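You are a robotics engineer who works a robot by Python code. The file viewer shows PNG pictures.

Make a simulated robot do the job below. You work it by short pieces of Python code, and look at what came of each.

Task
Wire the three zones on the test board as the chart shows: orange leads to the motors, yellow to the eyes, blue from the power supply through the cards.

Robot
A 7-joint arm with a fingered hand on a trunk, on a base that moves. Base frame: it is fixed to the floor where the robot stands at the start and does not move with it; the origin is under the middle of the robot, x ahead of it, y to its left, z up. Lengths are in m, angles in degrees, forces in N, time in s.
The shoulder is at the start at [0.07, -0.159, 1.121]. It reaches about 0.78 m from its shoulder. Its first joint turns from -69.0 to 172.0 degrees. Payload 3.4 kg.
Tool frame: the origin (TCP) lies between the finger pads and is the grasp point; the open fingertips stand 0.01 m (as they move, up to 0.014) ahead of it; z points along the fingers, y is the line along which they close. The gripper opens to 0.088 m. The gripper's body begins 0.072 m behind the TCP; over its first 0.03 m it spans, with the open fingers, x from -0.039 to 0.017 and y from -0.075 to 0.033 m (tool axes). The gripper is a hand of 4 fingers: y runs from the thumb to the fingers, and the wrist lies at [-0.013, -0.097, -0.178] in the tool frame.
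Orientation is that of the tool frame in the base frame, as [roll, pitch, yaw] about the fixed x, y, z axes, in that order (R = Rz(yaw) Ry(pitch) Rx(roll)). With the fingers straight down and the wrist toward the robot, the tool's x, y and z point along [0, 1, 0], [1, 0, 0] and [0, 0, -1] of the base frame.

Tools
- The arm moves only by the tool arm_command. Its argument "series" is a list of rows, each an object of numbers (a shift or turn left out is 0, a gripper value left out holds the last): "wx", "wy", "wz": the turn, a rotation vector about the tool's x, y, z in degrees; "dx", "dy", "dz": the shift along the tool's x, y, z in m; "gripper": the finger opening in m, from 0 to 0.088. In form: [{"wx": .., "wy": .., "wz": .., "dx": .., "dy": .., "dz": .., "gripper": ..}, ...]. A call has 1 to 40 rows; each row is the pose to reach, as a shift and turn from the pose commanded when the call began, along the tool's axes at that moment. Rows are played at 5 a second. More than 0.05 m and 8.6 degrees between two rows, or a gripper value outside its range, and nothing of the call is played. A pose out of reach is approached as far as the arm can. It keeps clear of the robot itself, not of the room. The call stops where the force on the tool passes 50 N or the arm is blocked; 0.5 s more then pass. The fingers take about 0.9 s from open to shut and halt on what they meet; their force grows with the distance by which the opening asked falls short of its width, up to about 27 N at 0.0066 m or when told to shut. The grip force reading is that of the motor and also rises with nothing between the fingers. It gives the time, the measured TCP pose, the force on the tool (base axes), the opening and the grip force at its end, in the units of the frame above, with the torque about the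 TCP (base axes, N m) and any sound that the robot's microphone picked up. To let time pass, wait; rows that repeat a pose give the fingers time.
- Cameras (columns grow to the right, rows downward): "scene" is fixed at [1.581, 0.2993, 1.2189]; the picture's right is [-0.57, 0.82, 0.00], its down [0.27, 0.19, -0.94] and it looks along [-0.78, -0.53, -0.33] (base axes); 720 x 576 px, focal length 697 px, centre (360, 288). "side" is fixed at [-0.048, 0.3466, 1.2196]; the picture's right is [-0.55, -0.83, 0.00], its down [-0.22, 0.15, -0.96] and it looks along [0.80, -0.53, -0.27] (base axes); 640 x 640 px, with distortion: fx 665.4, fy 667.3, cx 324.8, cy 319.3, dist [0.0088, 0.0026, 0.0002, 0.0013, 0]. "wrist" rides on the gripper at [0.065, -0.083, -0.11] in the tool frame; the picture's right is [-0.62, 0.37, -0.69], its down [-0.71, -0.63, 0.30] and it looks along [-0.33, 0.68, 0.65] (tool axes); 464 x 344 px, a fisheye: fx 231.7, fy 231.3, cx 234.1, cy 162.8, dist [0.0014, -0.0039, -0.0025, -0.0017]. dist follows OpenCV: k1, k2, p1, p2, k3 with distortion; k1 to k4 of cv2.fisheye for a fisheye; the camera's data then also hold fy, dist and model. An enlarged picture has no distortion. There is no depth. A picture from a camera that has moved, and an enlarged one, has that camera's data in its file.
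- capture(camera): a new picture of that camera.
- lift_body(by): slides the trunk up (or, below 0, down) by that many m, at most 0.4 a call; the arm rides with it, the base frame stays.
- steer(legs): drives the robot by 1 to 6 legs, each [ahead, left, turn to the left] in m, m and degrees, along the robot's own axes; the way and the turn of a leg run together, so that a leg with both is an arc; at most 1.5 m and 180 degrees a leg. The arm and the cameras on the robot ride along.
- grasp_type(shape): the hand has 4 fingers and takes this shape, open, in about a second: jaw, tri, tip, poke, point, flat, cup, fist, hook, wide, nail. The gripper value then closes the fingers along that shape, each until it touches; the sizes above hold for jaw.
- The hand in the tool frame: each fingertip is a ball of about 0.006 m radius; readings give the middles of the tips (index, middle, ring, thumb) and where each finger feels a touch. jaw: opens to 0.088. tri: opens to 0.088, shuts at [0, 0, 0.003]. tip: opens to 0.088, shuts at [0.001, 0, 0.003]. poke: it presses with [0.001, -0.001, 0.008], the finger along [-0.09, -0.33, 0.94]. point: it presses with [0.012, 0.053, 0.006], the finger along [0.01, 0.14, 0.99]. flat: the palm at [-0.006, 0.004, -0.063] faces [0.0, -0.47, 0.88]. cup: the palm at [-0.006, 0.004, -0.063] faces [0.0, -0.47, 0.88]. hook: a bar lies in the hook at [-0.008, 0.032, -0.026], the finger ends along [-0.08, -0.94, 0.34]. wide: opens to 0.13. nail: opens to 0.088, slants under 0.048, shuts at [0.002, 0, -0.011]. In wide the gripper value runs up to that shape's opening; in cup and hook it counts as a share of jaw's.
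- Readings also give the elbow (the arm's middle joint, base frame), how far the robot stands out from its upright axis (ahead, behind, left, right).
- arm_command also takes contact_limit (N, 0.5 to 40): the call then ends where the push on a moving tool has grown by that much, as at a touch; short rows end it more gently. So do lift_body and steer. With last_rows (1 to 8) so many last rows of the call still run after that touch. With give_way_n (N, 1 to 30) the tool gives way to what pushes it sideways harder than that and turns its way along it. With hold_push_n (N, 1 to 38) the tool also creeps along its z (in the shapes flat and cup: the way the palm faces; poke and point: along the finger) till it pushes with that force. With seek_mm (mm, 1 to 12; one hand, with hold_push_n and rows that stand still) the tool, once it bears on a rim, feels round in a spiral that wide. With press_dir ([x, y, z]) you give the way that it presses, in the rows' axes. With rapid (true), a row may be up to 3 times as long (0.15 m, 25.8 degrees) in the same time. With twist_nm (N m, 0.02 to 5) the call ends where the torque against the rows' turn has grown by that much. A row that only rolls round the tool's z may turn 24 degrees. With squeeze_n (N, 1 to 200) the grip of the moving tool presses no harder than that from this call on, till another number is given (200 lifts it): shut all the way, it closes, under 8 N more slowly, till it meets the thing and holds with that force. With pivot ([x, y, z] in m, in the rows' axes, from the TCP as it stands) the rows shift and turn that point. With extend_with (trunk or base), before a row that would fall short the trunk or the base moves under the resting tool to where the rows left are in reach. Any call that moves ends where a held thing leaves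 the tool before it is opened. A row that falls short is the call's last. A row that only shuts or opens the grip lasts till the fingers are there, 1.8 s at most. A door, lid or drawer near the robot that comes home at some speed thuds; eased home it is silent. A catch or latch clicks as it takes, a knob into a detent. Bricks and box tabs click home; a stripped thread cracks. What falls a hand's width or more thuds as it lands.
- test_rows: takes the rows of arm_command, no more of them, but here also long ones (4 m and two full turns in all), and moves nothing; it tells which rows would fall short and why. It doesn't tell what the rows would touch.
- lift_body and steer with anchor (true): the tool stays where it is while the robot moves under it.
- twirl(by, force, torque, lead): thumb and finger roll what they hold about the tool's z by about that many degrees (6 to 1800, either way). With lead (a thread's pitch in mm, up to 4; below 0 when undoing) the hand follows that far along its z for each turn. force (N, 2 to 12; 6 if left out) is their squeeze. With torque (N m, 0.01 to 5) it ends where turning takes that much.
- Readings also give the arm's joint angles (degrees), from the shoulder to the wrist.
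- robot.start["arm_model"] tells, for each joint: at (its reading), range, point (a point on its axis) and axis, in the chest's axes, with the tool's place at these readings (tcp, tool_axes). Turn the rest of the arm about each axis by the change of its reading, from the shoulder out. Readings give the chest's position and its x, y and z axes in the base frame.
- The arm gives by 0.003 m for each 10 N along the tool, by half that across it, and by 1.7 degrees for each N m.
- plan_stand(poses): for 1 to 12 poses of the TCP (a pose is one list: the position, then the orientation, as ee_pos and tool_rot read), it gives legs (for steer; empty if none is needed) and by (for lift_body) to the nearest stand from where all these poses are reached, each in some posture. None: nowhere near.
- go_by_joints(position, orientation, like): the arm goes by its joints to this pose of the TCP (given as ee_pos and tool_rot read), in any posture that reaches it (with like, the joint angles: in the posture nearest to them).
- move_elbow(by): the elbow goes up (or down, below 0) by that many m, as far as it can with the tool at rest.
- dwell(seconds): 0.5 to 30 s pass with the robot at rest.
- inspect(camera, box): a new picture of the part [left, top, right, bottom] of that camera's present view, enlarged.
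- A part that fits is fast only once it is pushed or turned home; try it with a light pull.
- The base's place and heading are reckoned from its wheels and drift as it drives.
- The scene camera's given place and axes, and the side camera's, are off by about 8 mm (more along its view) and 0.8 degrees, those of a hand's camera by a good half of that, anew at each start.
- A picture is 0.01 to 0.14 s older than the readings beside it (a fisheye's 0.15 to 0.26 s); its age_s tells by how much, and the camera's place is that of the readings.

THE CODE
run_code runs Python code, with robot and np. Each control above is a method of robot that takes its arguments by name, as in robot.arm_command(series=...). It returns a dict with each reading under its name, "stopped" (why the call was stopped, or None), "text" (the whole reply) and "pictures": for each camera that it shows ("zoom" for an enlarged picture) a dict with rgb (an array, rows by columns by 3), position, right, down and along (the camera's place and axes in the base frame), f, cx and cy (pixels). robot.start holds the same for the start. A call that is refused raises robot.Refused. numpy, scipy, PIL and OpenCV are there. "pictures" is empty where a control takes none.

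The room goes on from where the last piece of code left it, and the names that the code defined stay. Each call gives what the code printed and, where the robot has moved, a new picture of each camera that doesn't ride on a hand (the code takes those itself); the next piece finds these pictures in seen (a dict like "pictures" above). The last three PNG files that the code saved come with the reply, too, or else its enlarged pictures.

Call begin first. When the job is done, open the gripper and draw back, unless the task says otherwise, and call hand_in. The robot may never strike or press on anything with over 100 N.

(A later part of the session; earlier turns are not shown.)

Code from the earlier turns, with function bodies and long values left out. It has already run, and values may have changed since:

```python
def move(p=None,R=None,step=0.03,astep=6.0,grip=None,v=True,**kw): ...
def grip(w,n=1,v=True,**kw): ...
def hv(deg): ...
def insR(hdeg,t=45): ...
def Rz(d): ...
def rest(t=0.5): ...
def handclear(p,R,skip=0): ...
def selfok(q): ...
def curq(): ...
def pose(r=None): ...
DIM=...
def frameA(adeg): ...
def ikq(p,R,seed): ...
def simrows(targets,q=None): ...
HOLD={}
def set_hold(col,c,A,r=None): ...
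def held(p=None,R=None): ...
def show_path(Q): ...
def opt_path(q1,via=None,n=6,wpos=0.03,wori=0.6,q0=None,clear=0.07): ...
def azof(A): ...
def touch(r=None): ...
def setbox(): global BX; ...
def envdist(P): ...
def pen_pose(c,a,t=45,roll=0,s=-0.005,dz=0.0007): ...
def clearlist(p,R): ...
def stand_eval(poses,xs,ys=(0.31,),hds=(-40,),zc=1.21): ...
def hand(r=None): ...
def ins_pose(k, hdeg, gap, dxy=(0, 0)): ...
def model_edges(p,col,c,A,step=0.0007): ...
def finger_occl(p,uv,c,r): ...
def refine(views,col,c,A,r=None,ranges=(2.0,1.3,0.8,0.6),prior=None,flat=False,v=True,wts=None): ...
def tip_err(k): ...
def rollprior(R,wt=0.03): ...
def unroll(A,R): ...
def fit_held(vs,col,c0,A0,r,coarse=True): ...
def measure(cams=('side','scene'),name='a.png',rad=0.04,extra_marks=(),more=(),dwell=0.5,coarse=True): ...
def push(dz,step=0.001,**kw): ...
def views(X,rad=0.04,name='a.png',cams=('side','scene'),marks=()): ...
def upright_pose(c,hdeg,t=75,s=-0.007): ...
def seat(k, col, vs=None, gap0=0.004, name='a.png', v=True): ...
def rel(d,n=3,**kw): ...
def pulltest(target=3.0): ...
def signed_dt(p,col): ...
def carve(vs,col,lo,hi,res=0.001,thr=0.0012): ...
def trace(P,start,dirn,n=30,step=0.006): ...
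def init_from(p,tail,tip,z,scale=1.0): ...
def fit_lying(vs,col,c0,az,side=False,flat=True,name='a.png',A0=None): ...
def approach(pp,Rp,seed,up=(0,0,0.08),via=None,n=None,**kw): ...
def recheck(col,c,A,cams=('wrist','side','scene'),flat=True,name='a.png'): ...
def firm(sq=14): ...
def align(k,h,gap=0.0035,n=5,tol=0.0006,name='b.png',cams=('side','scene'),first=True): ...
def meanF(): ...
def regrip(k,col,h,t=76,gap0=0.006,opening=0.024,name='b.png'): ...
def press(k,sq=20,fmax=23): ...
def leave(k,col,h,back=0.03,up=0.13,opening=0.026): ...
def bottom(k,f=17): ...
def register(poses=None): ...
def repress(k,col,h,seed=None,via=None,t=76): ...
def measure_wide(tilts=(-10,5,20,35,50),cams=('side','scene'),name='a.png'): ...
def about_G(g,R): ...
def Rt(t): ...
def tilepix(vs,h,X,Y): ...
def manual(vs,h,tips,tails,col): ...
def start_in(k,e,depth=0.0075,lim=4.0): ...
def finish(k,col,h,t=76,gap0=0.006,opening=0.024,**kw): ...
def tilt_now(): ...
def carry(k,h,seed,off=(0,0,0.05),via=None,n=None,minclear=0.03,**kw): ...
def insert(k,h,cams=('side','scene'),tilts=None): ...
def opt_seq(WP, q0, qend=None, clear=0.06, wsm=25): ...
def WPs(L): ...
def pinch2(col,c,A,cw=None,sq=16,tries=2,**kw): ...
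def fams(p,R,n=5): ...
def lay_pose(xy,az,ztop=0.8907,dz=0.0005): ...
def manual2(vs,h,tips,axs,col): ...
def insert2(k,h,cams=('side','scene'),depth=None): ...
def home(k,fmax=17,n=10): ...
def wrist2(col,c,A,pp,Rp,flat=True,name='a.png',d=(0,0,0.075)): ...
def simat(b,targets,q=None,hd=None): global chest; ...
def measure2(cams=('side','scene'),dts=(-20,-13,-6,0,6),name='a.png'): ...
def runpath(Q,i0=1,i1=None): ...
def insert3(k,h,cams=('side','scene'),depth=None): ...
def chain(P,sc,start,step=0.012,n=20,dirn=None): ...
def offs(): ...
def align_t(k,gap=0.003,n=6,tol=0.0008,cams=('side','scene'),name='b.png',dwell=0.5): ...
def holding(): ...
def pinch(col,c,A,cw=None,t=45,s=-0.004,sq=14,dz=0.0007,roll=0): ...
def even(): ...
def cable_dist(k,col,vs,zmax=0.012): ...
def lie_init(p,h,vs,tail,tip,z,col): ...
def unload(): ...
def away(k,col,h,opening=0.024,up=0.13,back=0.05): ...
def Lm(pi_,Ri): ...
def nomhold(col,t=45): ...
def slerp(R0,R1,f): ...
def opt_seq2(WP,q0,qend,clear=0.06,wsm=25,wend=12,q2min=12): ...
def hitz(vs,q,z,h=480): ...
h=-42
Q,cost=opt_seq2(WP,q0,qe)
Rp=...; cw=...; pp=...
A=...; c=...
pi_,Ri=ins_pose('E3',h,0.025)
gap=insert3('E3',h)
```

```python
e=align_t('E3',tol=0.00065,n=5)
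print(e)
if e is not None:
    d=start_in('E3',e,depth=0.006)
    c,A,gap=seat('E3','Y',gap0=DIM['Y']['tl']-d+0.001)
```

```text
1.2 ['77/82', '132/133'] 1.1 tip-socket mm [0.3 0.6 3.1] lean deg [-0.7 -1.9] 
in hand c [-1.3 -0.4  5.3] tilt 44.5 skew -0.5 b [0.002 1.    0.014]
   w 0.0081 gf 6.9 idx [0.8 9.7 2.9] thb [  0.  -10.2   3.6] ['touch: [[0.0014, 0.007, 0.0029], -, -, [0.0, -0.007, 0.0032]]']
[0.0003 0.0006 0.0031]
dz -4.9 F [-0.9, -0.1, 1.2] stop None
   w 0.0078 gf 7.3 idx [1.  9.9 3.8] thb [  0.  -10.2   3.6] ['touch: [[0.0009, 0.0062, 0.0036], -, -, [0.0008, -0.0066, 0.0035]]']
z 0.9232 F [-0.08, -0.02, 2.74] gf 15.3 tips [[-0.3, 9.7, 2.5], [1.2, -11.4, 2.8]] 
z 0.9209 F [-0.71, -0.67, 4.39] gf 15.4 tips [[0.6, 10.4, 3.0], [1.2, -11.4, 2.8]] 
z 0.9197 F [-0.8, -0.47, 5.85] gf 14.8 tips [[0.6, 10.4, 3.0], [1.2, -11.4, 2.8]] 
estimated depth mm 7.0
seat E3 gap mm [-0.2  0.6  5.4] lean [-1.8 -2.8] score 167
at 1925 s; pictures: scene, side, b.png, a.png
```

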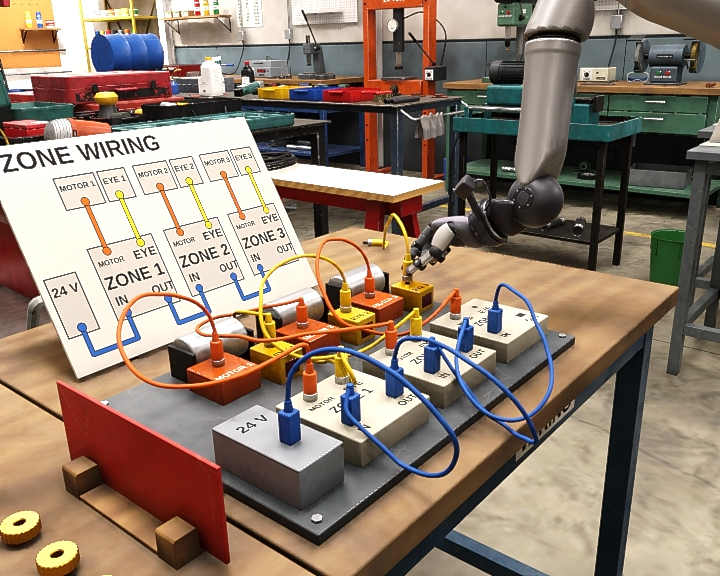

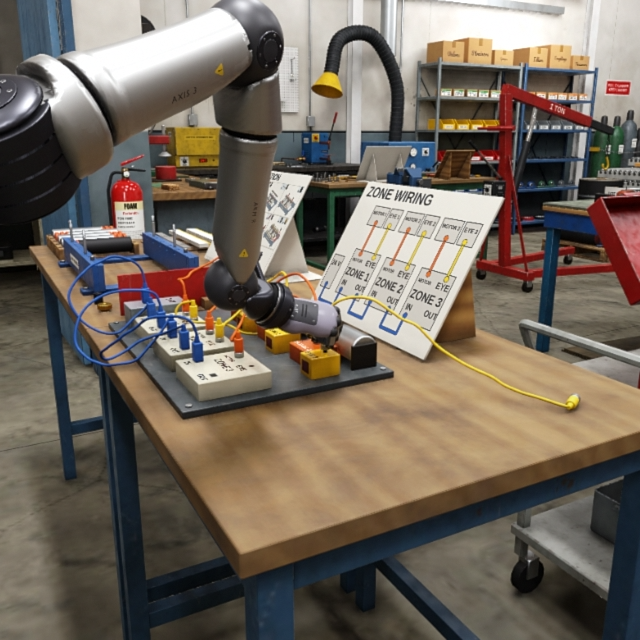

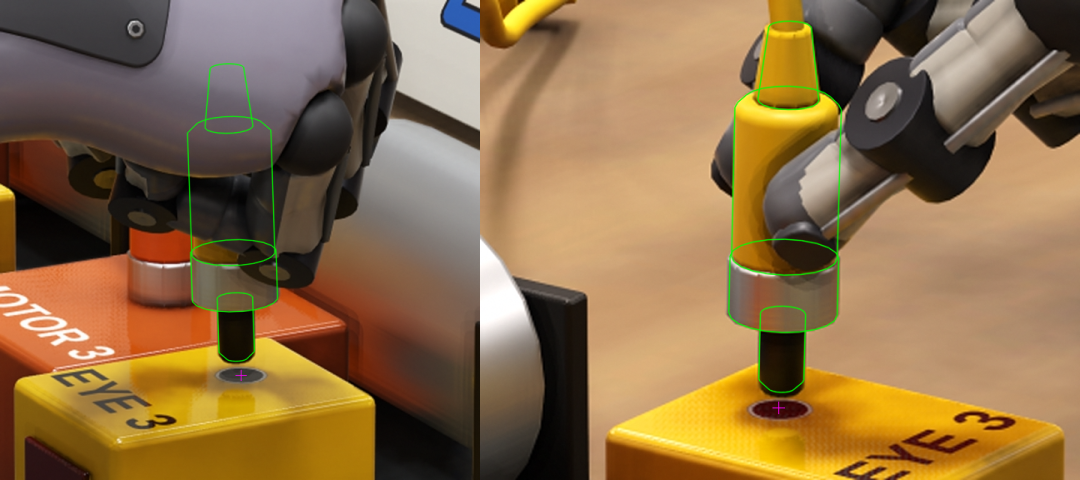

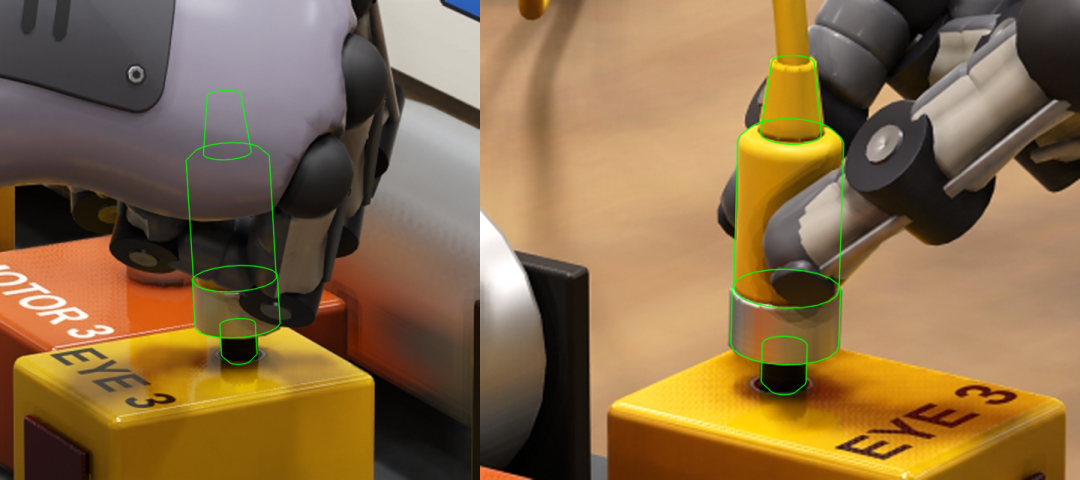

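```python
grip(0.0,n=2,squeeze_n=20,v=False); hand()
sn=home('E3'); print(sn); hand()
c,A,gap=seat('E3','Y',gap0=0.001)
if sn and gap<0.0005:
    unload(); grip(0.021,n=2,v=False); p0,R0=pose()
    move(p0-hv(h)*0.02+[0,0,0.012],step=0.008,v=False)
    print(away('E3','Y',h,opening=0.022,up=0.09,back=0.025)); print(curq())
    vs=views([0.51,-0.41,0.858],0.06,name='a.png')
```

```text
w 0.0087 gf 19.6 idx [ 0.6 10.4  3. ] thb [  1.5 -10.8   2.5] ['touch: [[0.0014, 0.007, 0.0033], -, -, [0.0006, -0.0073, 0.0019]]']
z 0.9193 F [0.46, 0.68, 8.35] gf 19.8 tips [[0.6, 10.4, 3.0], [1.5, -10.8, 2.5]] 
z 0.9187 F [-0.12, 0.33, 10.52] gf 19.9 tips [[0.6, 10.4, 3.0], [1.5, -10.8, 2.5]] 
z 0.9142 F [-0.05, 0.04, 8.51] gf 20.0 tips [[0.6, 10.4, 3.0], [1.5, -10.8, 2.5]] ['heard: snap']
z 0.9139 F [-0.41, 0.5, 10.24] gf 20.5 tips [[0.6, 10.4, 3.0], [1.5, -10.8, 2.5]] 
z 0.9138 F [-0.16, -0.49, 14.62] gf 19.8 tips [[1.6, 9.6, 3.3], [2.5, -10.1, 2.7]] 
True
   w 0.0089 gf 19.8 idx [1.6 9.6 3.3] thb [  2.5 -10.1   2.7] ['touch: [[0.002, 0.0079, 0.0033], -, -, [0.0004, -0.0078, 0.0021]]']
seat E3 gap mm [-0.2  0.4 -0.5] lean [-1.  -0.6] score 136
z 0.9130 F [0.01, -0.25, 7.68] gf 19.9 tips [[1.6, 9.6, 3.3], [1.0, -10.1, 2.1]] 
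z 0.9135 F [-0.79, 0.14, 5.26] gf 19.9 tips [[1.6, 9.6, 3.3], [1.0, -10.1, 2.1]] 
seat E3 gap mm [ 0.1  0.1 -0.5] lean [0.1 0.1] score 231
-0.0005049921467547014
[150.7  28.8 -16.5 135.   29.1  57.8  38.1]
at 1939 s; pictures: scene, side, b.png, a.png
```

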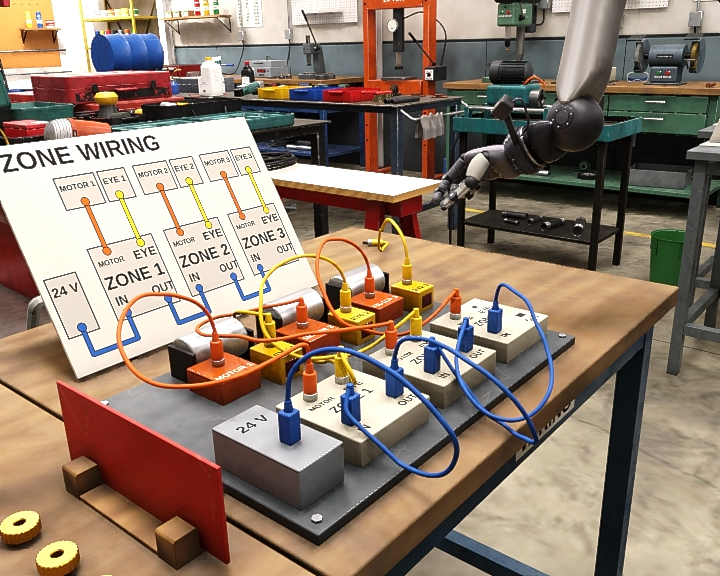

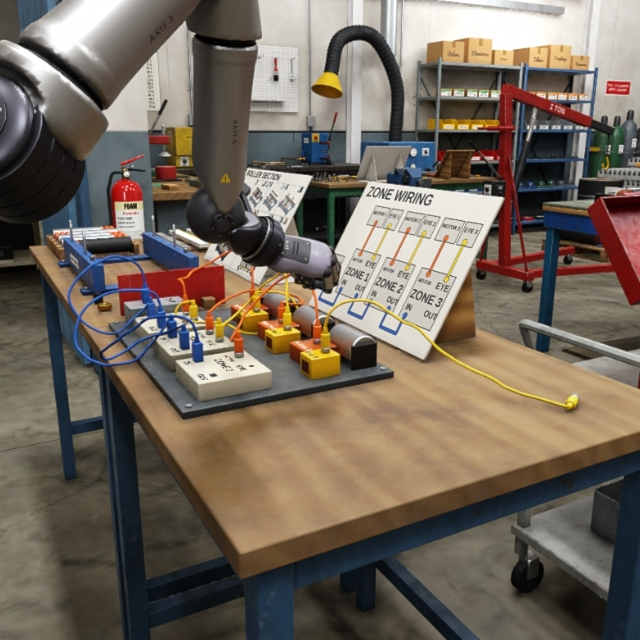

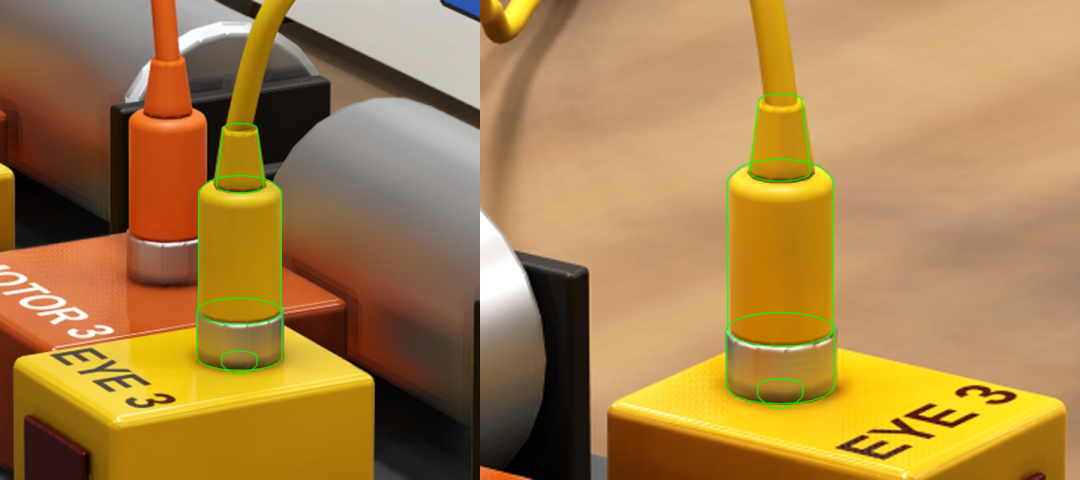

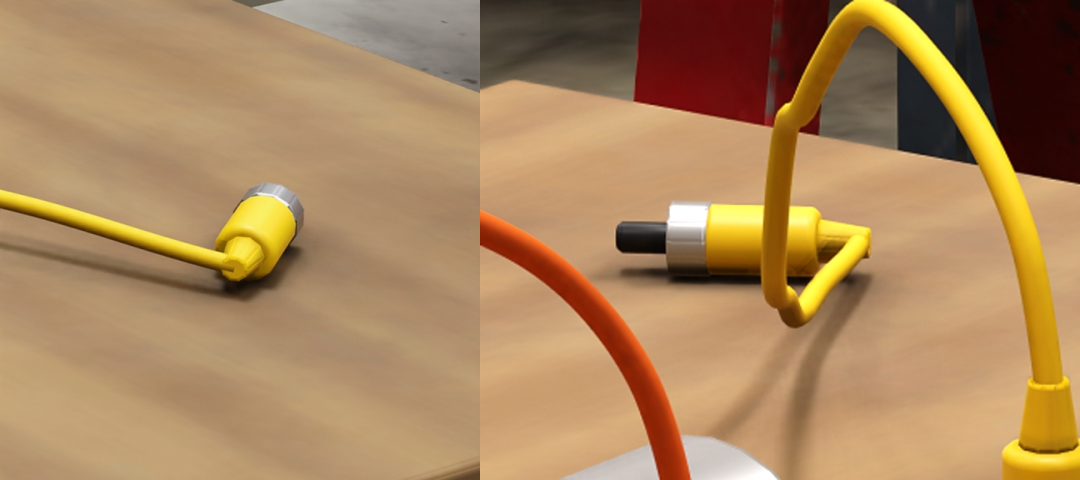

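```python
c,A=manual(vs,480,[(281,194),(617,237)],[(234,270),(869,238)],'Y')
A=frameA(azof(A)); c[2]=0.8576
c,A=fit_lying(views(c,0.04,name=None),'Y',c,azof(A)); print(c,azof(A))
for t in (-30,-36,-42):
    pp,Rp=pen_pose(c,-A[:,0],t,s=-0.002,dz=0.001); print(t,clearlist(pp,Rp)); F=fams(pp,Rp,4)
for t in (-30,-40):
  for az in (-125,-140):
    pl,Rl=pen_pose([0.56,-0.185,0.858],-hv(az),t,s=0,dz=0.001); print(t,az,clearlist(pl,Rl)); F=fams(pl,Rl,2)
nomhold('Y',46)
for h_ in (15,25,35,45):
    pi_,Ri=ins_pose('3E',h_,-0.0105); print(h_,handclear(pi_,Ri,2)); fams(pi_,Ri,3)
HOLD.clear()
```

```text
manual c [ 0.5112 -0.418   0.8577] a [ 0.4386 -0.8987 -0.0018] az -64.0 len 0.0512 miss [0.0005 0.0004]
refine c [ 0.5111 -0.4177  0.8573] a [ 0.422  -0.9066  0.    ] az -65.0 baz 25.0 ['87/111', '147/173']
[ 0.5111 -0.4177  0.8573] -65.0385805084286
-30 [  1.   1.  18.  37.  65.  14.  30.  46.  24.  20.  24.  22.  44.  52.  66. 107. 128. 122.]
-36 [  1.   1.  17.  35.  61.  13.  28.  43.  21.  15.  22.  17.  38.  45.  58.  96. 127. 118.]
    22 [67, 61, 53, 24, 81, 25, -52]
    22 [72, 58, 35, 24, -84, -22, 128]
    22 [65, 40, -61, 24, 67, -19, 75]
-42 [  1.   1.  16.  33.  57.  12.  25.  39.  18.  10.  19.  13.  31.  38.  49.  83. 125. 113.]
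    30 [54, 67, 87, 33, 46, 28, -36]
    30 [66, 65, 58, 33, 57, 24, -29]
    30 [75, 61, 30, 33, 71, 19, -22]
    30 [79, 54, 5, 33, 89, 12, -18]
-30 -125 [  2.   2.  19.  38.  66.  14.  30.  47.  25.  20.  25.  23.  45.  52.  67.  56. 128. 122.]
    44 [113, 51, 4, 83, 102, 71, 21]
    25 [100, 69, 37, 83, 79, 89, 21]
-30 -140 [  2.   2.  19.  38.  66.  14.  30.  47.  25.  20.  25.  23.  45.  52.  67.  52. 128. 122.]
    34 [105, 53, 14, 71, 110, 80, 22]
    23 [79, 2, -65, 71, 41, -66, 148]
-40 -125 [  2.   2.  17.  34.  59.  13.  27.  41.  20.  12.  20.  15.  34.  41.  53.  39. 120. 116.]
    44 [110, 46, 3, 85, 98, 71, 34]
    26 [109, 51, 9, 85, -88, -76, -146]
-40 -140 [  2.   2.  17.  34.  59.  13.  27.  41.  20.  12.  20.  15.  34.  41.  53.  25. 126. 116.]
    34 [102, 48, 12, 71, 108, 80, 32]
    25 [101, 52, 19, 71, -78, -84, -147]
15 (np.float64(0.02263934093999221), 5)
    19 [119, 16, -29, 124, -42, 70, 70]
    19 [135, 46, -21, 124, -47, 48, 45]
    19 [106, 102, 39, 124, 5, 21, -50]
25 (np.float64(0.02263934093999221), 5)
    25 [117, 16, -32, 119, -54, 72, 73]
    25 [133, 42, -23, 119, -64, 48, 56]
    25 [98, 100, 48, 119, 27, 8, -75]
35 (np.float64(0.02263934093999221), 5)
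    31 [129, 39, -25, 112, -78, 51, 66]
    31 [35, 96, 107, 112, 3, -6, -50]
    31 [74, 96, 71, 112, -34, -7, -16]
45 (np.float64(0.02263934093999221), 5)
    38 [104, 94, 44, 106, -30, -20, -26]
    38 [125, 35, -26, 106, -88, 57, 73]
    38 [54, 93, 91, 106, -20, -19, -34]
at 1939 s; pictures: a.png
```

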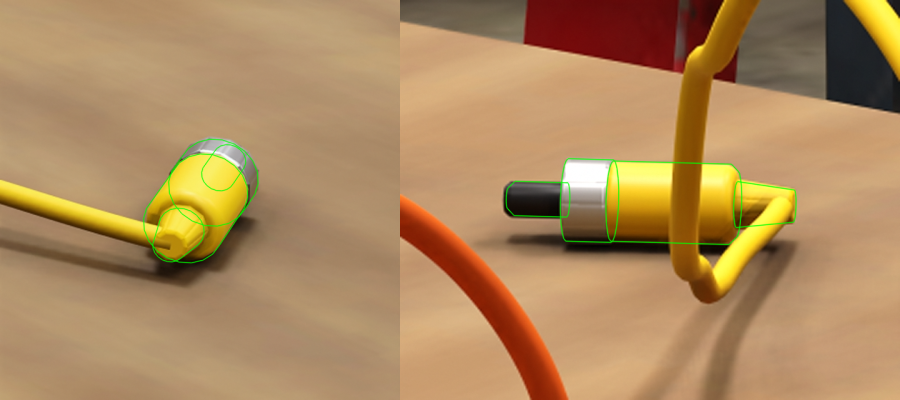

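```python
pp,Rp=pen_pose(c,-A[:,0],-41,s=-0.002,dz=0.0008)
q=ikq(pp,Rp,[78,58,15,32,80,16,-20]); qu,mm,cl=simrows([(pp+[0,0,0.07],Rp)],q); print(q.round(0),qu.round(0),mm)
Q,cl,so=opt_path(qu,[(0.66,-0.14,1.05),(0.56,-0.26,1.02)],5); show_path(Q)
if cl>0.04 and so>0.03:
    runpath(Q)
    print(simrows([(pp+[0,0,0.025],Rp),(pp,Rp)]))
    move(pp+[0,0,0.025],Rp,step=0.015,v=False)
    c,A,cw=recheck('Y',c,A)
    cm=(c+cw)/2; az0=azof(A)
    pp,Rp=pen_pose(cm,-A[:,0],-41,s=-0.002,dz=0.0008)
    dy=-138-az0; pl,Rl=np.array([0.565,-0.19,cm[2]])+Rz(dy)@(pp-cm),Rz(dy)@Rp
    L=[(pp+[0,0.003,0.01],Rp),(pp+[0.005,0.04,0.035],Rz(dy*0.15)@Rp),((pp+pl)/2+[-0.01,0,0.05],Rz(dy*0.5)@Rp),(pl+[0,0,0.035],Rl),(pl+[0,0,0.006],Rl)]
    q=curq()
    for t_ in L:
        q,mm,cl=simrows([t_],q); print(q.round(0),int(mm),round(cl,3))
    print(clearlist(pl,Rl))
```

```text
[ 76.  59.  25.  32.  79.  18. -26.] [107.  69.  15.  50.  64.  27. -27.] 37.74910409244718
path cost 8.1 clear 0.070 self 0.135
[151.  29. -16. 135.  29.  58.  38.] [ 0.748 -0.146  1.015] a [ 0.52 -0.5  -0.69] y [-0.67 -0.74  0.04] elbow [0.62 0.06 1.4 ]
[155.  29. -20. 131.  51.  60.  24.] [ 0.672 -0.171  1.033] a [ 0.23 -0.61 -0.75] y [-0.85 -0.5   0.15] elbow [0.61 0.07 1.41]
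[155.  34. -25. 122.  58.  60.  12.] [ 0.612 -0.209  1.029] a [ 0.07 -0.61 -0.79] y [-0.9  -0.38  0.21] elbow [0.59 0.05 1.4 ]
[147.  43. -25. 102.  62.  57.  -0.] [ 0.562 -0.278  1.008] a [-0.03 -0.59 -0.81] y [-0.93 -0.28  0.24] elbow [0.57 0.02 1.36]
[132.  57. -12.  75.  64.  48. -13.] [ 0.538 -0.356  0.963] a [ 0.05 -0.57 -0.82] y [-0.95 -0.29  0.15] elbow [ 0.55 -0.01  1.28]
[107.  69.  15.  50.  64.  27. -27.] [ 0.511 -0.418  0.93 ] a [ 0.28 -0.59 -0.75] y [-0.91 -0.42  0.  ] elbow [ 0.52 -0.01  1.21]
t=1945.8 pos [0.5092, -0.4139, 0.9292] rot [-179.8, -40.7, -64.6] F [-0.5, -0.5, -0.8] T [0.01, -0.01, -0.02] w 0.0223 gf 0.1 stop None
  q [111.1, 67.5, 9.8, 51.2, 66.0, 26.6, -27.7]
(array([ 82.118 ,  59.6387,  18.2527,  35.6972,  76.5367,  17.734 , -22.0155]), np.float64(33.69715535335794), np.float64(0.010618723677101047))
refine c [ 0.5114 -0.4181  0.8573] a [ 0.4304 -0.9026  0.    ] az -64.5 baz 25.5 ['37/51', '97/118', '108/165']
moved mm [ 0.2 -0.4  0. ] wrist offset [ 0.4  0.2 -0. ]
[ 89.  62.  15.  41.  69.  19. -17.] 39 0.021
[112.  66.   7.  63.  57.  39.  -6.] 51 0.033
[121.  64.   8.  77.  67.  69.   8.] 46 0.049
[110.  57.  20.  77.  95.  91.  33.] 24 0.042
[102.  54.  22.  73.  97.  87.  33.] 27 0.017
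[  1.   1.  16.  33.  57.  12.  26.  40.  18.  11.  19.  14.  32.  39.  51.  19. 125. 114.]
at 1948 s; pictures: scene, side, a.png
```

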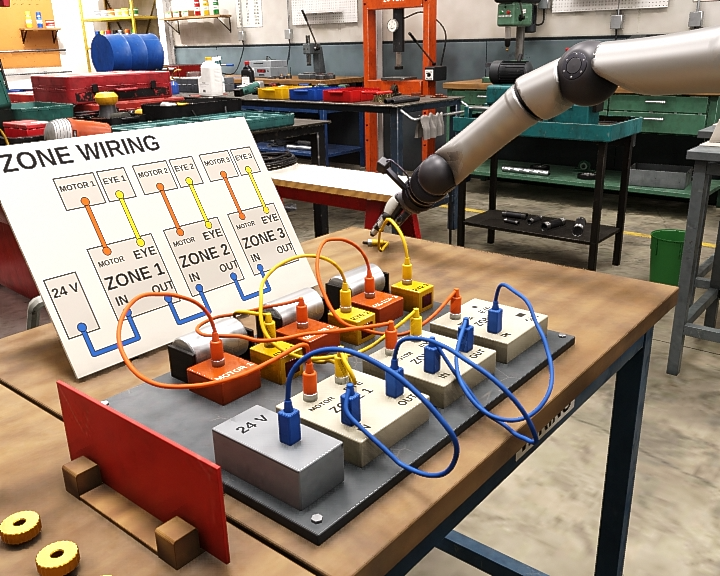

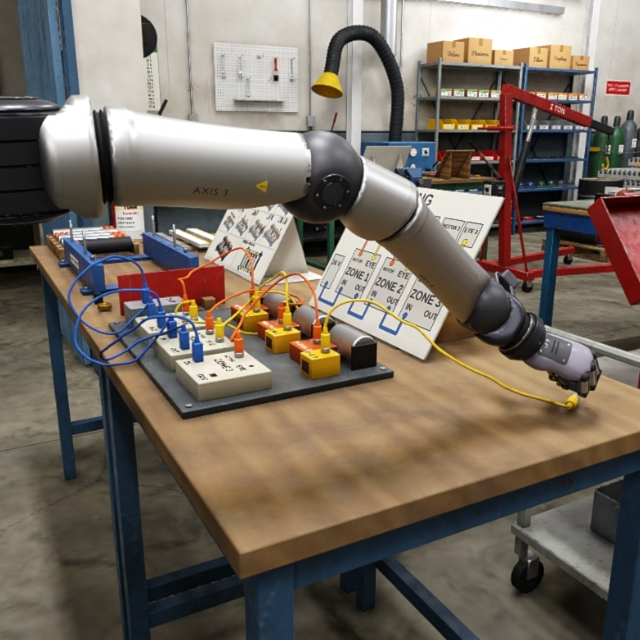

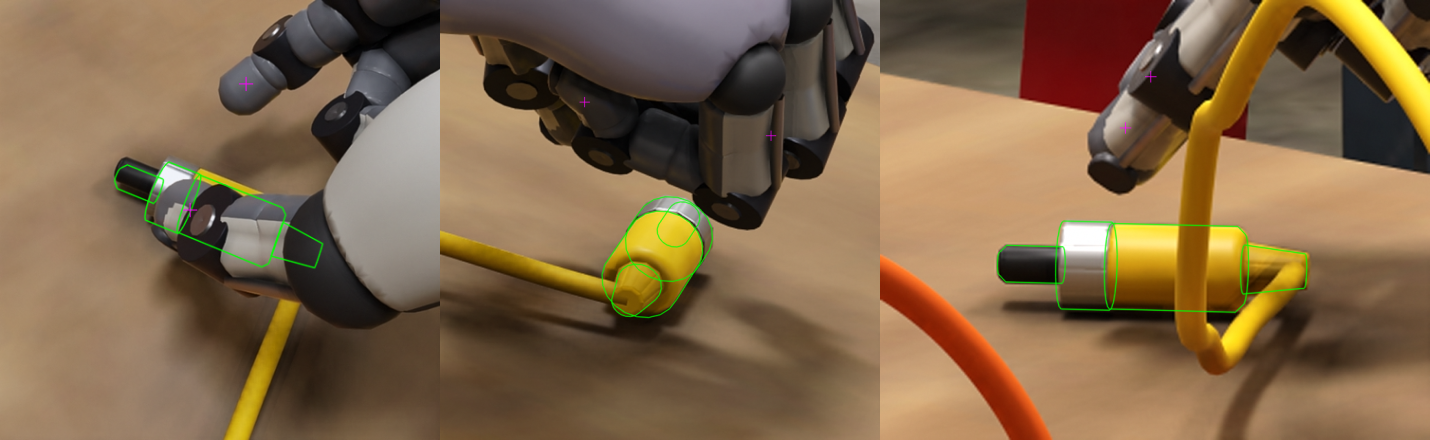

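```python
dy=-137-az0; pl,Rl=np.array([0.525,-0.16,cm[2]])+Rz(dy)@(pp-cm),Rz(dy)@Rp
L=[(pp+[0,0.003,0.01],Rp),(pp+[0.0,0.04,0.03],Rz(dy*0.1)@Rp),((pp+pl)/2+[-0.005,0.01,0.04],Rz(dy*0.4)@Rp),(pl+[0,0,0.03],Rl),(pl+[0,0,0.006],Rl)]
q=curq(); ok=True
for t_ in L:
    q,mm,cl=simrows([t_],q); print(q.round(0),int(mm),round(cl,3)); ok&=mm>10
print(clearlist(pl,Rl))
A_=np.array([-A[:,0],-A[:,1],A[:,2]]).T
if ok:
    pp,Rp=pinch2('Y',cm,A_,cm,t=-41,s=-0.002,sq=10,dz=0.0008,tries=1); set_hold('Y',cm,A)
    print(even())
    if even():
        for p_,R_ in L:
            move(p_,R_,step=0.012,astep=6,v=False); hand()
            if not holding(): break
        print(curq())
        vs=views(held()[0],0.045,marks=[held()[0]])
```

```text
[ 89.  62.  15.  41.  69.  19. -17.] 39 0.021
[113.  68.   6.  63.  52.  36.  -5.] 51 0.031
[137.  73.  -5.  89.  52.  69.   9.] 33 0.043
[118.  68.  16.  90.  85.  93.  38.] 22 0.041
[111.  65.  18.  86.  87.  88.  39.] 26 0.017
[  1.   1.  16.  33.  57.  12.  26.  40.  18.  11.  19.  14.  32.  39.  51.  57. 125. 114.]
at pinch: err mm [ 0.4 -0.4  0.7] F [-1.1, -0.3, 0.8] None ['touch: [-, -, -, [-0.0049, -0.0181, 0.0095]]']
   w 0.0107 gf 10.0 idx [1.5 8.7 2.4] thb [  0.1 -13.    1.7] ['touch: [[0.0, 0.0061, 0.0029], -, -, [-0.0002, -0.0077, 0.0017]]']
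in hand c [-2.7 -0.1  1.8] tilt -41.0 skew 0.0 b [-0.001  1.     0.002]
True
   w 0.0107 gf 10.4 idx [1.5 8.7 2.4] thb [  0.1 -13.    1.7] ['touch: [[-0.0001, 0.0062, 0.0035], -, -, [-0.0001, -0.0083, 0.0026]]']
   w 0.0107 gf 10.3 idx [1.5 8.7 2.4] thb [  0.1 -13.    1.7] ['touch: [[-0.0003, 0.0062, 0.0024], -, -, [0.0, -0.0078, 0.0023]]']
   w 0.0107 gf 10.2 idx [1.5 8.7 2.4] thb [  0.1 -13.    1.7] ['touch: [[-0.0004, 0.0057, 0.0027], -, -, [-0.0002, -0.0079, 0.002]]']
   w 0.0107 gf 9.8 idx [1.5 8.7 2.4] thb [  0.1 -13.    1.7] ['touch: [[0.0013, 0.0062, 0.0031], -, -, [-0.0002, -0.0077, 0.0018]]']
   w 0.0107 gf 10.2 idx [1.5 8.7 2.4] thb [  0.1 -13.    1.7] ['touch: [[0.0014, 0.0059, 0.0032], -, -, [-0.0007, -0.0078, 0.0022]]']
[111.3  64.7  17.   86.9  87.4  88.1  39. ]
at 1960 s; pictures: scene, side, a.png
```

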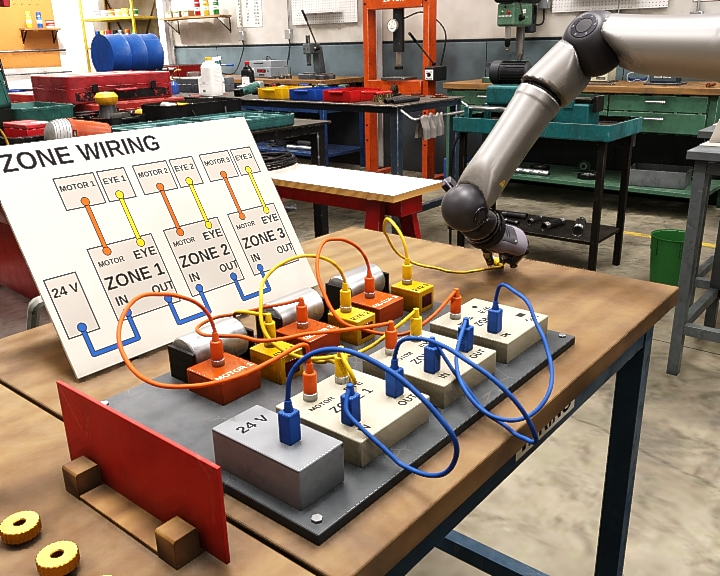

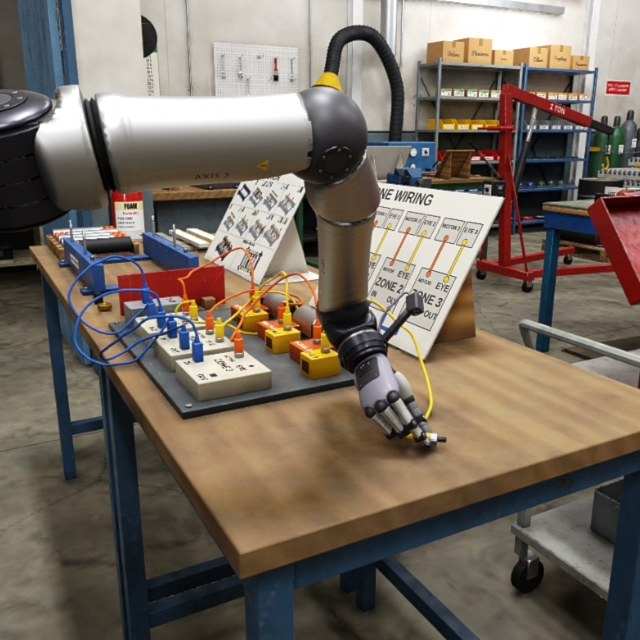

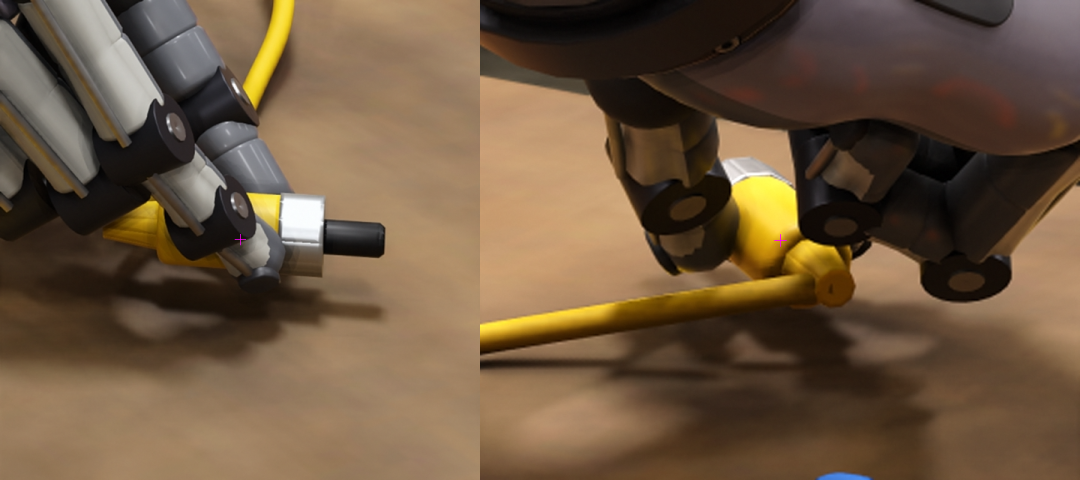

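```python
r=move(pl+[0,0,0.0003],Rl,step=0.002,contact_limit=2,v=False); hand()
c,A=held(); grip(0.016,n=3,v=False); rest(0.5); grip(0.022,n=2,v=False); rest(1.0); hand()
p0,R0=pose(); move(p0+[0,0,0.03],R0,step=0.008,v=False); HOLD.clear(); rest(1.0)
c[2]=0.8576; A=frameA(azof(A))
c,A,cw=recheck('Y',c,A,cams=('side','scene')); print(c,azof(A))
```

```text
w 0.0107 gf 9.8 idx [1.5 8.7 2.4] thb [  0.1 -13.    1.7] ['touch: [[0.001, 0.0062, 0.003], -, -, [0.0003, -0.0079, 0.0024]]']
   w 0.0197 gf 0.0 idx [ 0.2 16.7  4.5] thb [  0.3 -17.7   2.9] []
refine c [ 0.5273 -0.1609  0.8574] a [-0.6978 -0.7163  0.    ] az -134.3 baz -44.3 ['171/213', '102/116']
moved mm [ 1.3 -1.1 -0.2] wrist offset [0. 0. 0.]
[ 0.5273 -0.1609  0.8574] -134.25138249837588
at 1968 s; pictures: scene, side, a.png
```

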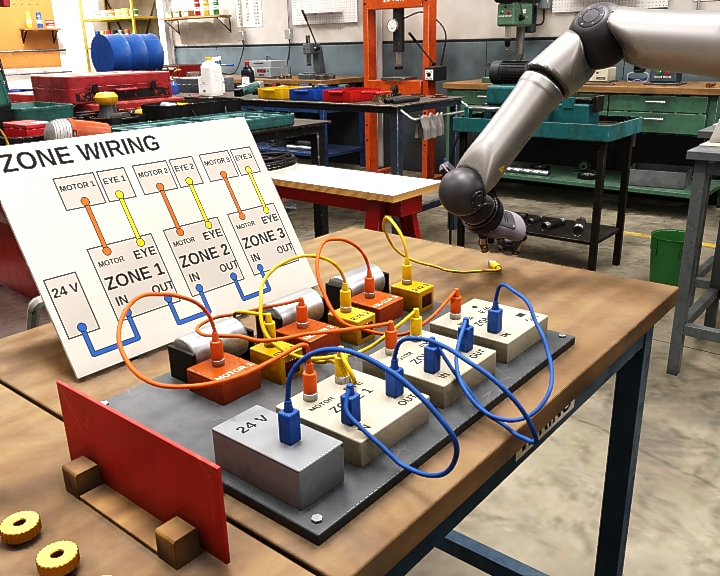

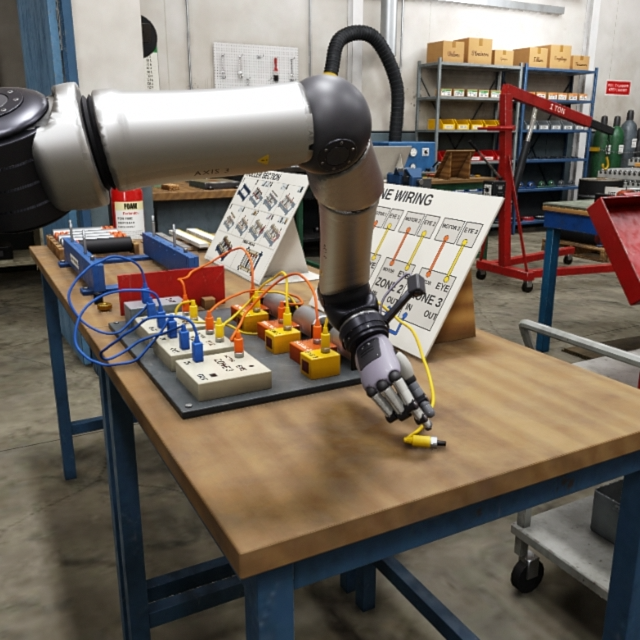

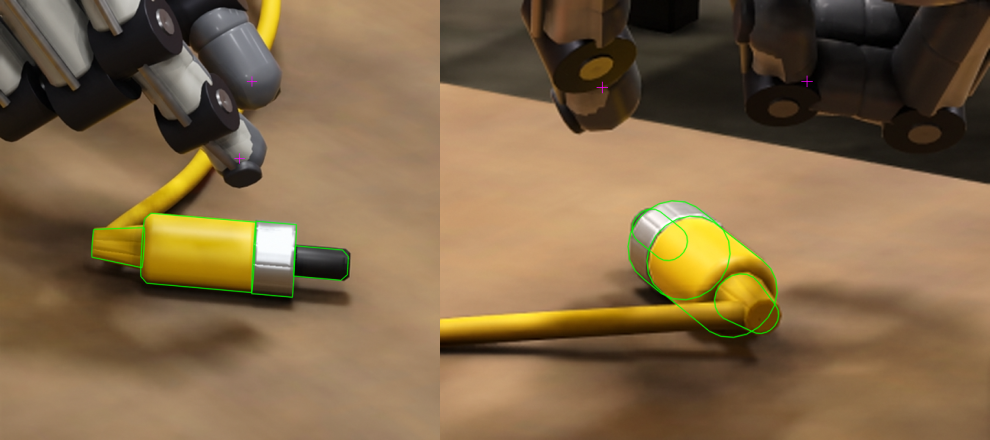

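```python
p0,R0=pose(); t_=(p0+[-0.01,-0.01,0.06],R0); print(simrows([t_])); move(*t_,step=0.02,v=False)
pp,Rp=pen_pose(c,A[:,0],46,s=-0.004,dz=0.0002); print(clearlist(pp,Rp)); F=fams(pp,Rp,3)
q=ikq(pp,Rp,[116,32,-35,120,0,54,-45]); qu,mm,cl=simrows([(pp+[0,0,0.07],Rp)],q); print(q.round(0),qu.round(0),mm)
Q,cl,so=opt_path(qu,[(0.51,-0.17,0.97)],6); show_path(Q)
```

```text
(array([138.363 ,  73.5526,   7.6981,  92.9685,  80.3074, 103.3472,  32.0878]), np.float64(11.652773650763407), np.float64(0.06066225791460623))
[ 1.  1. 10. 23. 45. 10. 19. 29. 32. 46. 30. 44. 65. 50. 59. 92. 18. 51.]
    24 [124, 46, -36, 120, -12, 64, -51]
    24 [72, 110, 58, 120, -12, 51, -117]
[114.  34. -36. 120. -10.  67. -37.] [127.  26. -48. 129. -16.  62. -32.] 15.125671994982497
path cost 21.0 clear 0.071 self 0.176
[140.  70.   3.  93.  84. 100.  33.] [ 0.516 -0.17   0.953] a [-0.48 -0.45 -0.76] y [-0.68  0.73 -0.  ] elbow [0.5  0.   1.25]
[149.  69.  -5.  93.  89.  96.  42.] [ 0.513 -0.172  0.961] a [-0.48 -0.47 -0.74] y [-0.55  0.82 -0.17] elbow [0.49 0.01 1.27]
[155.  66. -13.  97.  89.  89.  45.] [ 0.513 -0.174  0.963] a [-0.45 -0.54 -0.71] y [-0.56  0.79 -0.25] elbow [0.49 0.01 1.28]
[152.  58. -20. 110.  75.  80.  33.] [ 0.514 -0.175  0.953] a [-0.27 -0.62 -0.73] y [-0.91  0.42 -0.02] elbow [0.51 0.01 1.31]
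[124.  27. -36. 128.  22.  73. -15.] [ 0.523 -0.165  0.944] a [-0.53 -0.47 -0.71] y [ 0.16 -0.87  0.46] elbow [0.67 0.01 1.31]
[122.  22. -44. 130.  -2.  67. -30.] [ 0.528 -0.16   0.936] a [-0.57 -0.53 -0.63] y [ 0.63 -0.77  0.08] elbow [0.69 0.02 1.31]
[127.  26. -48. 129. -16.  62. -32.] [ 0.532 -0.157  0.929] a [-0.5  -0.52 -0.69] y [ 0.72 -0.7   0.  ] elbow [0.67 0.02 1.33]
at 1969 s; pictures: scene, side
```

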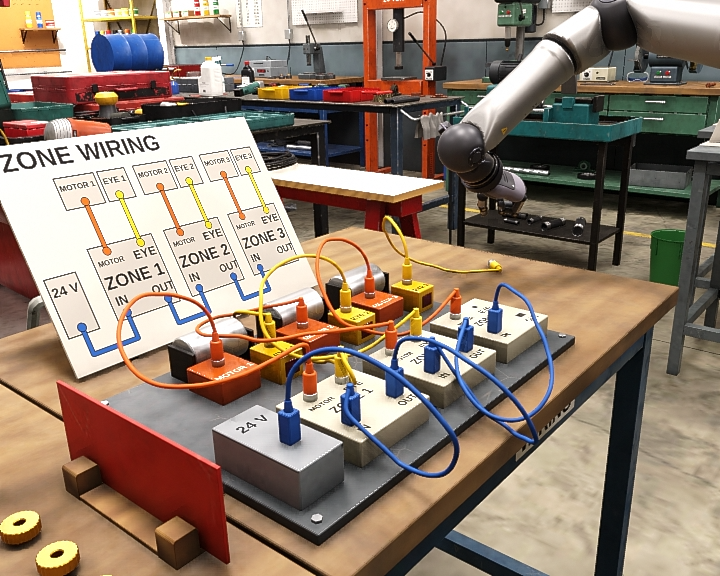

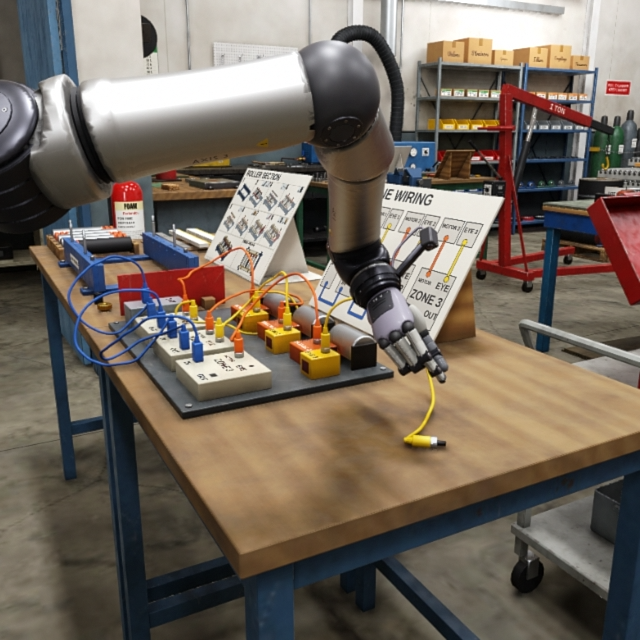

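```python
runpath(Q)
move(pp+[0,0,0.025],Rp,step=0.015,v=False)
c,A,cw=recheck('Y',c,A)
pp,Rp=pen_pose(c,A[:,0],46,s=-0.004,dz=0.0002)
nomhold('Y',46)
h=28; pi_,Ri=ins_pose('3E',h,0.0)
q0,mm,_=simrows([(pp+[0.005,-0.003,0.04],Rp)])
R2=insR(20,46)
WP=WPs([((0.545,-0.17,0.99),0.01,slerp(Rp,R2,0.14),10),((0.60,-0.17,1.09),0.012,slerp(Rp,R2,0.38),14),((0.69,-0.16,1.16),0.012,slerp(Rp,R2,0.6),16),((0.81,-0.14,1.18),0.012,slerp(Rp,R2,0.85),16),((0.92,-0.11,1.15),0.012,R2,12),((0.93,-0.09,1.07),0.012,R2,8),((0.865,-0.072,1.005),0.008,Ri,5),(pi_+[0,0,0.045],0.002,Ri,1)])
PL={}
for nm,seed in {'out':[115,98,30,118,15,8,-55],'up':[133,42,-23,117,-66,49,58]}.items():
    qi=ikq(pi_,Ri,seed); qe,mm,cl=simrows([(pi_+[0,0,0.045],Ri)],qi); print(nm,qi.round(0),qe.round(0),mm)
    Qb,cost=opt_seq2(WP,q0,qe); show_path(Qb); print([round(float(selfok(q)),3) for q in Qb],simrows([(pi_+[0,0,-0.01],Ri)],Qb[-1])); PL[nm]=Qb
HOLD.clear()
```

```text
t=1976.6 pos [0.5296, -0.1509, 0.9296] rot [179.9, 46.2, 45.9] F [-0.6, -0.2, 0.7] T [-0.01, -0.02, -0.01] w 0.0198 gf 0.0 stop None
  q [126.2, 24.4, -48.0, 129.7, -15.1, 62.8, -30.5]
refine c [ 0.5273 -0.1608  0.8574] a [-0.6968 -0.7173  0.    ] az -134.2 baz -44.2 ['58/109', '165/210', '106/117']
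moved mm [-0.   0.1  0. ] wrist offset [-1.3 -0.5 -0. ]
out [ 64.  99.  82. 119.  44.   4. -89.] [  40.  105.  110.  123.   67.    5. -105.] 20.609381322205422
seq cost 32.3 clear 0.038 self 0.057
[121.  28. -43. 125. -13.  64. -32.] [ 0.537 -0.16   0.899] a [-0.7  -0.72 -0.  ] y [ 0.72 -0.7  -0.  ] elbow [0.67 0.   1.3 ]
[148.  19. -48. 126.   4.  27. -37.] [ 0.546 -0.171  0.99 ] a [-0.89 -0.42 -0.18] y [ 0.43 -0.9  -0.04] elbow [0.65 0.07 1.41]
[159.   8. -52. 112.  27. -19. -45.] [ 0.6   -0.174  1.087] a [-0.83 -0.18 -0.52] y [ 0.3  -0.94 -0.16] elbow [0.65 0.14 1.45]
[159.   8. -53.  98.  44. -54. -52.] [ 0.691 -0.164  1.157] a [-0.53 -0.16 -0.83] y [ 0.53 -0.83 -0.18] elbow [0.65 0.14 1.45]
[159.  12. -40.  95.  57. -58. -53.] [ 0.812 -0.143  1.177] a [-0.2  -0.13 -0.97] y [ 0.68 -0.74 -0.04] elbow [0.64 0.12 1.44]
[159.  34. -12. 102.  63. -32. -58.] [ 0.924 -0.113  1.146] a [ 0.13 -0.02 -0.99] y [ 0.63 -0.77  0.1 ] elbow [0.58 0.06 1.4 ]
[146.  71.  21. 114.  64.  15. -81.] [ 0.935 -0.092  1.067] a [ 0.08  0.   -1.  ] y [ 0.45 -0.89  0.03] elbow [0.49 0.01 1.26]
[100.  94.  65. 122.  63.  23. -99.] [ 0.866 -0.072  1.004] a [ 0.03 -0.   -1.  ] y [ 0.45 -0.89  0.01] elbow [0.43 0.04 1.19]
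[  49.  105.  102.  124.   68.    7. -107.] [ 0.798 -0.067  0.969] a [ 0.   -0.01 -1.  ] y [ 0.46 -0.89  0.01] elbow [0.4  0.06 1.23]
[0.189, 0.119, 0.058, 0.057, 0.069, 0.147, 0.222, 0.215, 0.221] (array([ 72.7338,  98.1901,  72.2054, 117.8144,  40.4711,   4.0939, -86.5041]), np.float64(22.794147548040527), np.float64(0.02317862191942944))
up [129.  28. -30. 119. -65.  59.  67.] [138.  23. -35. 123. -69.  58.  73.] 20.634293662914672
seq cost 18.3 clear 0.040 self 0.062
[121.  28. -43. 125. -13.  64. -32.] [ 0.537 -0.16   0.899] a [-0.7  -0.72 -0.  ] y [ 0.72 -0.7  -0.  ] elbow [0.67 0.   1.3 ]
[133.  16. -62. 127. -44.  57.   1.] [ 0.545 -0.17   0.99 ] a [-0.66 -0.72 -0.23] y [ 0.73 -0.68  0.07] elbow [0.69 0.05 1.37]
[150.  10. -70. 122. -75.  59.  38.] [ 0.6   -0.171  1.088] a [-0.47 -0.7  -0.54] y [ 0.69 -0.67  0.27] elbow [0.66 0.11 1.43]
[158.   9. -64. 113. -91.  66.  72.] [ 0.69  -0.162  1.157] a [-0.15 -0.58 -0.8 ] y [ 0.66 -0.67  0.35] elbow [0.65 0.13 1.44]
[159.  10. -47. 109. -90.  63.  96.] [ 0.81  -0.142  1.177] a [ 0.09 -0.3  -0.95] y [ 0.59 -0.75  0.29] elbow [0.65 0.13 1.44]
[156.  11. -26. 111. -79.  46. 104.] [ 0.919 -0.11   1.149] a [ 0.15 -0.08 -0.99] y [ 0.49 -0.86  0.14] elbow [0.66 0.12 1.44]
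[148.  11. -21. 114. -70.  40.  97.] [ 0.929 -0.09   1.07 ] a [ 0.04  0.   -1.  ] y [ 0.46 -0.89  0.02] elbow [0.69 0.1  1.41]
[143.  17. -27. 121. -68.  49.  83.] [ 0.865 -0.072  1.005] a [-0.    0.01 -1.  ] y [ 0.49 -0.87 -0.01] elbow [0.68 0.07 1.39]
[139.  24. -35. 124. -69.  58.  73.] [ 0.798 -0.068  0.969] a [ 0. -0. -1.] y [ 0.47 -0.88  0.  ] elbow [0.66 0.04 1.37]
[0.189, 0.144, 0.086, 0.062, 0.063, 0.071, 0.094, 0.124, 0.151] (array([127.2152,  29.6628, -28.3809, 117.8175, -64.676 ,  58.9393,  66.0289]), np.float64(22.993437890183657), np.float64(0.023126719450945472))
at 1978 s; pictures: scene, side, a.png
```

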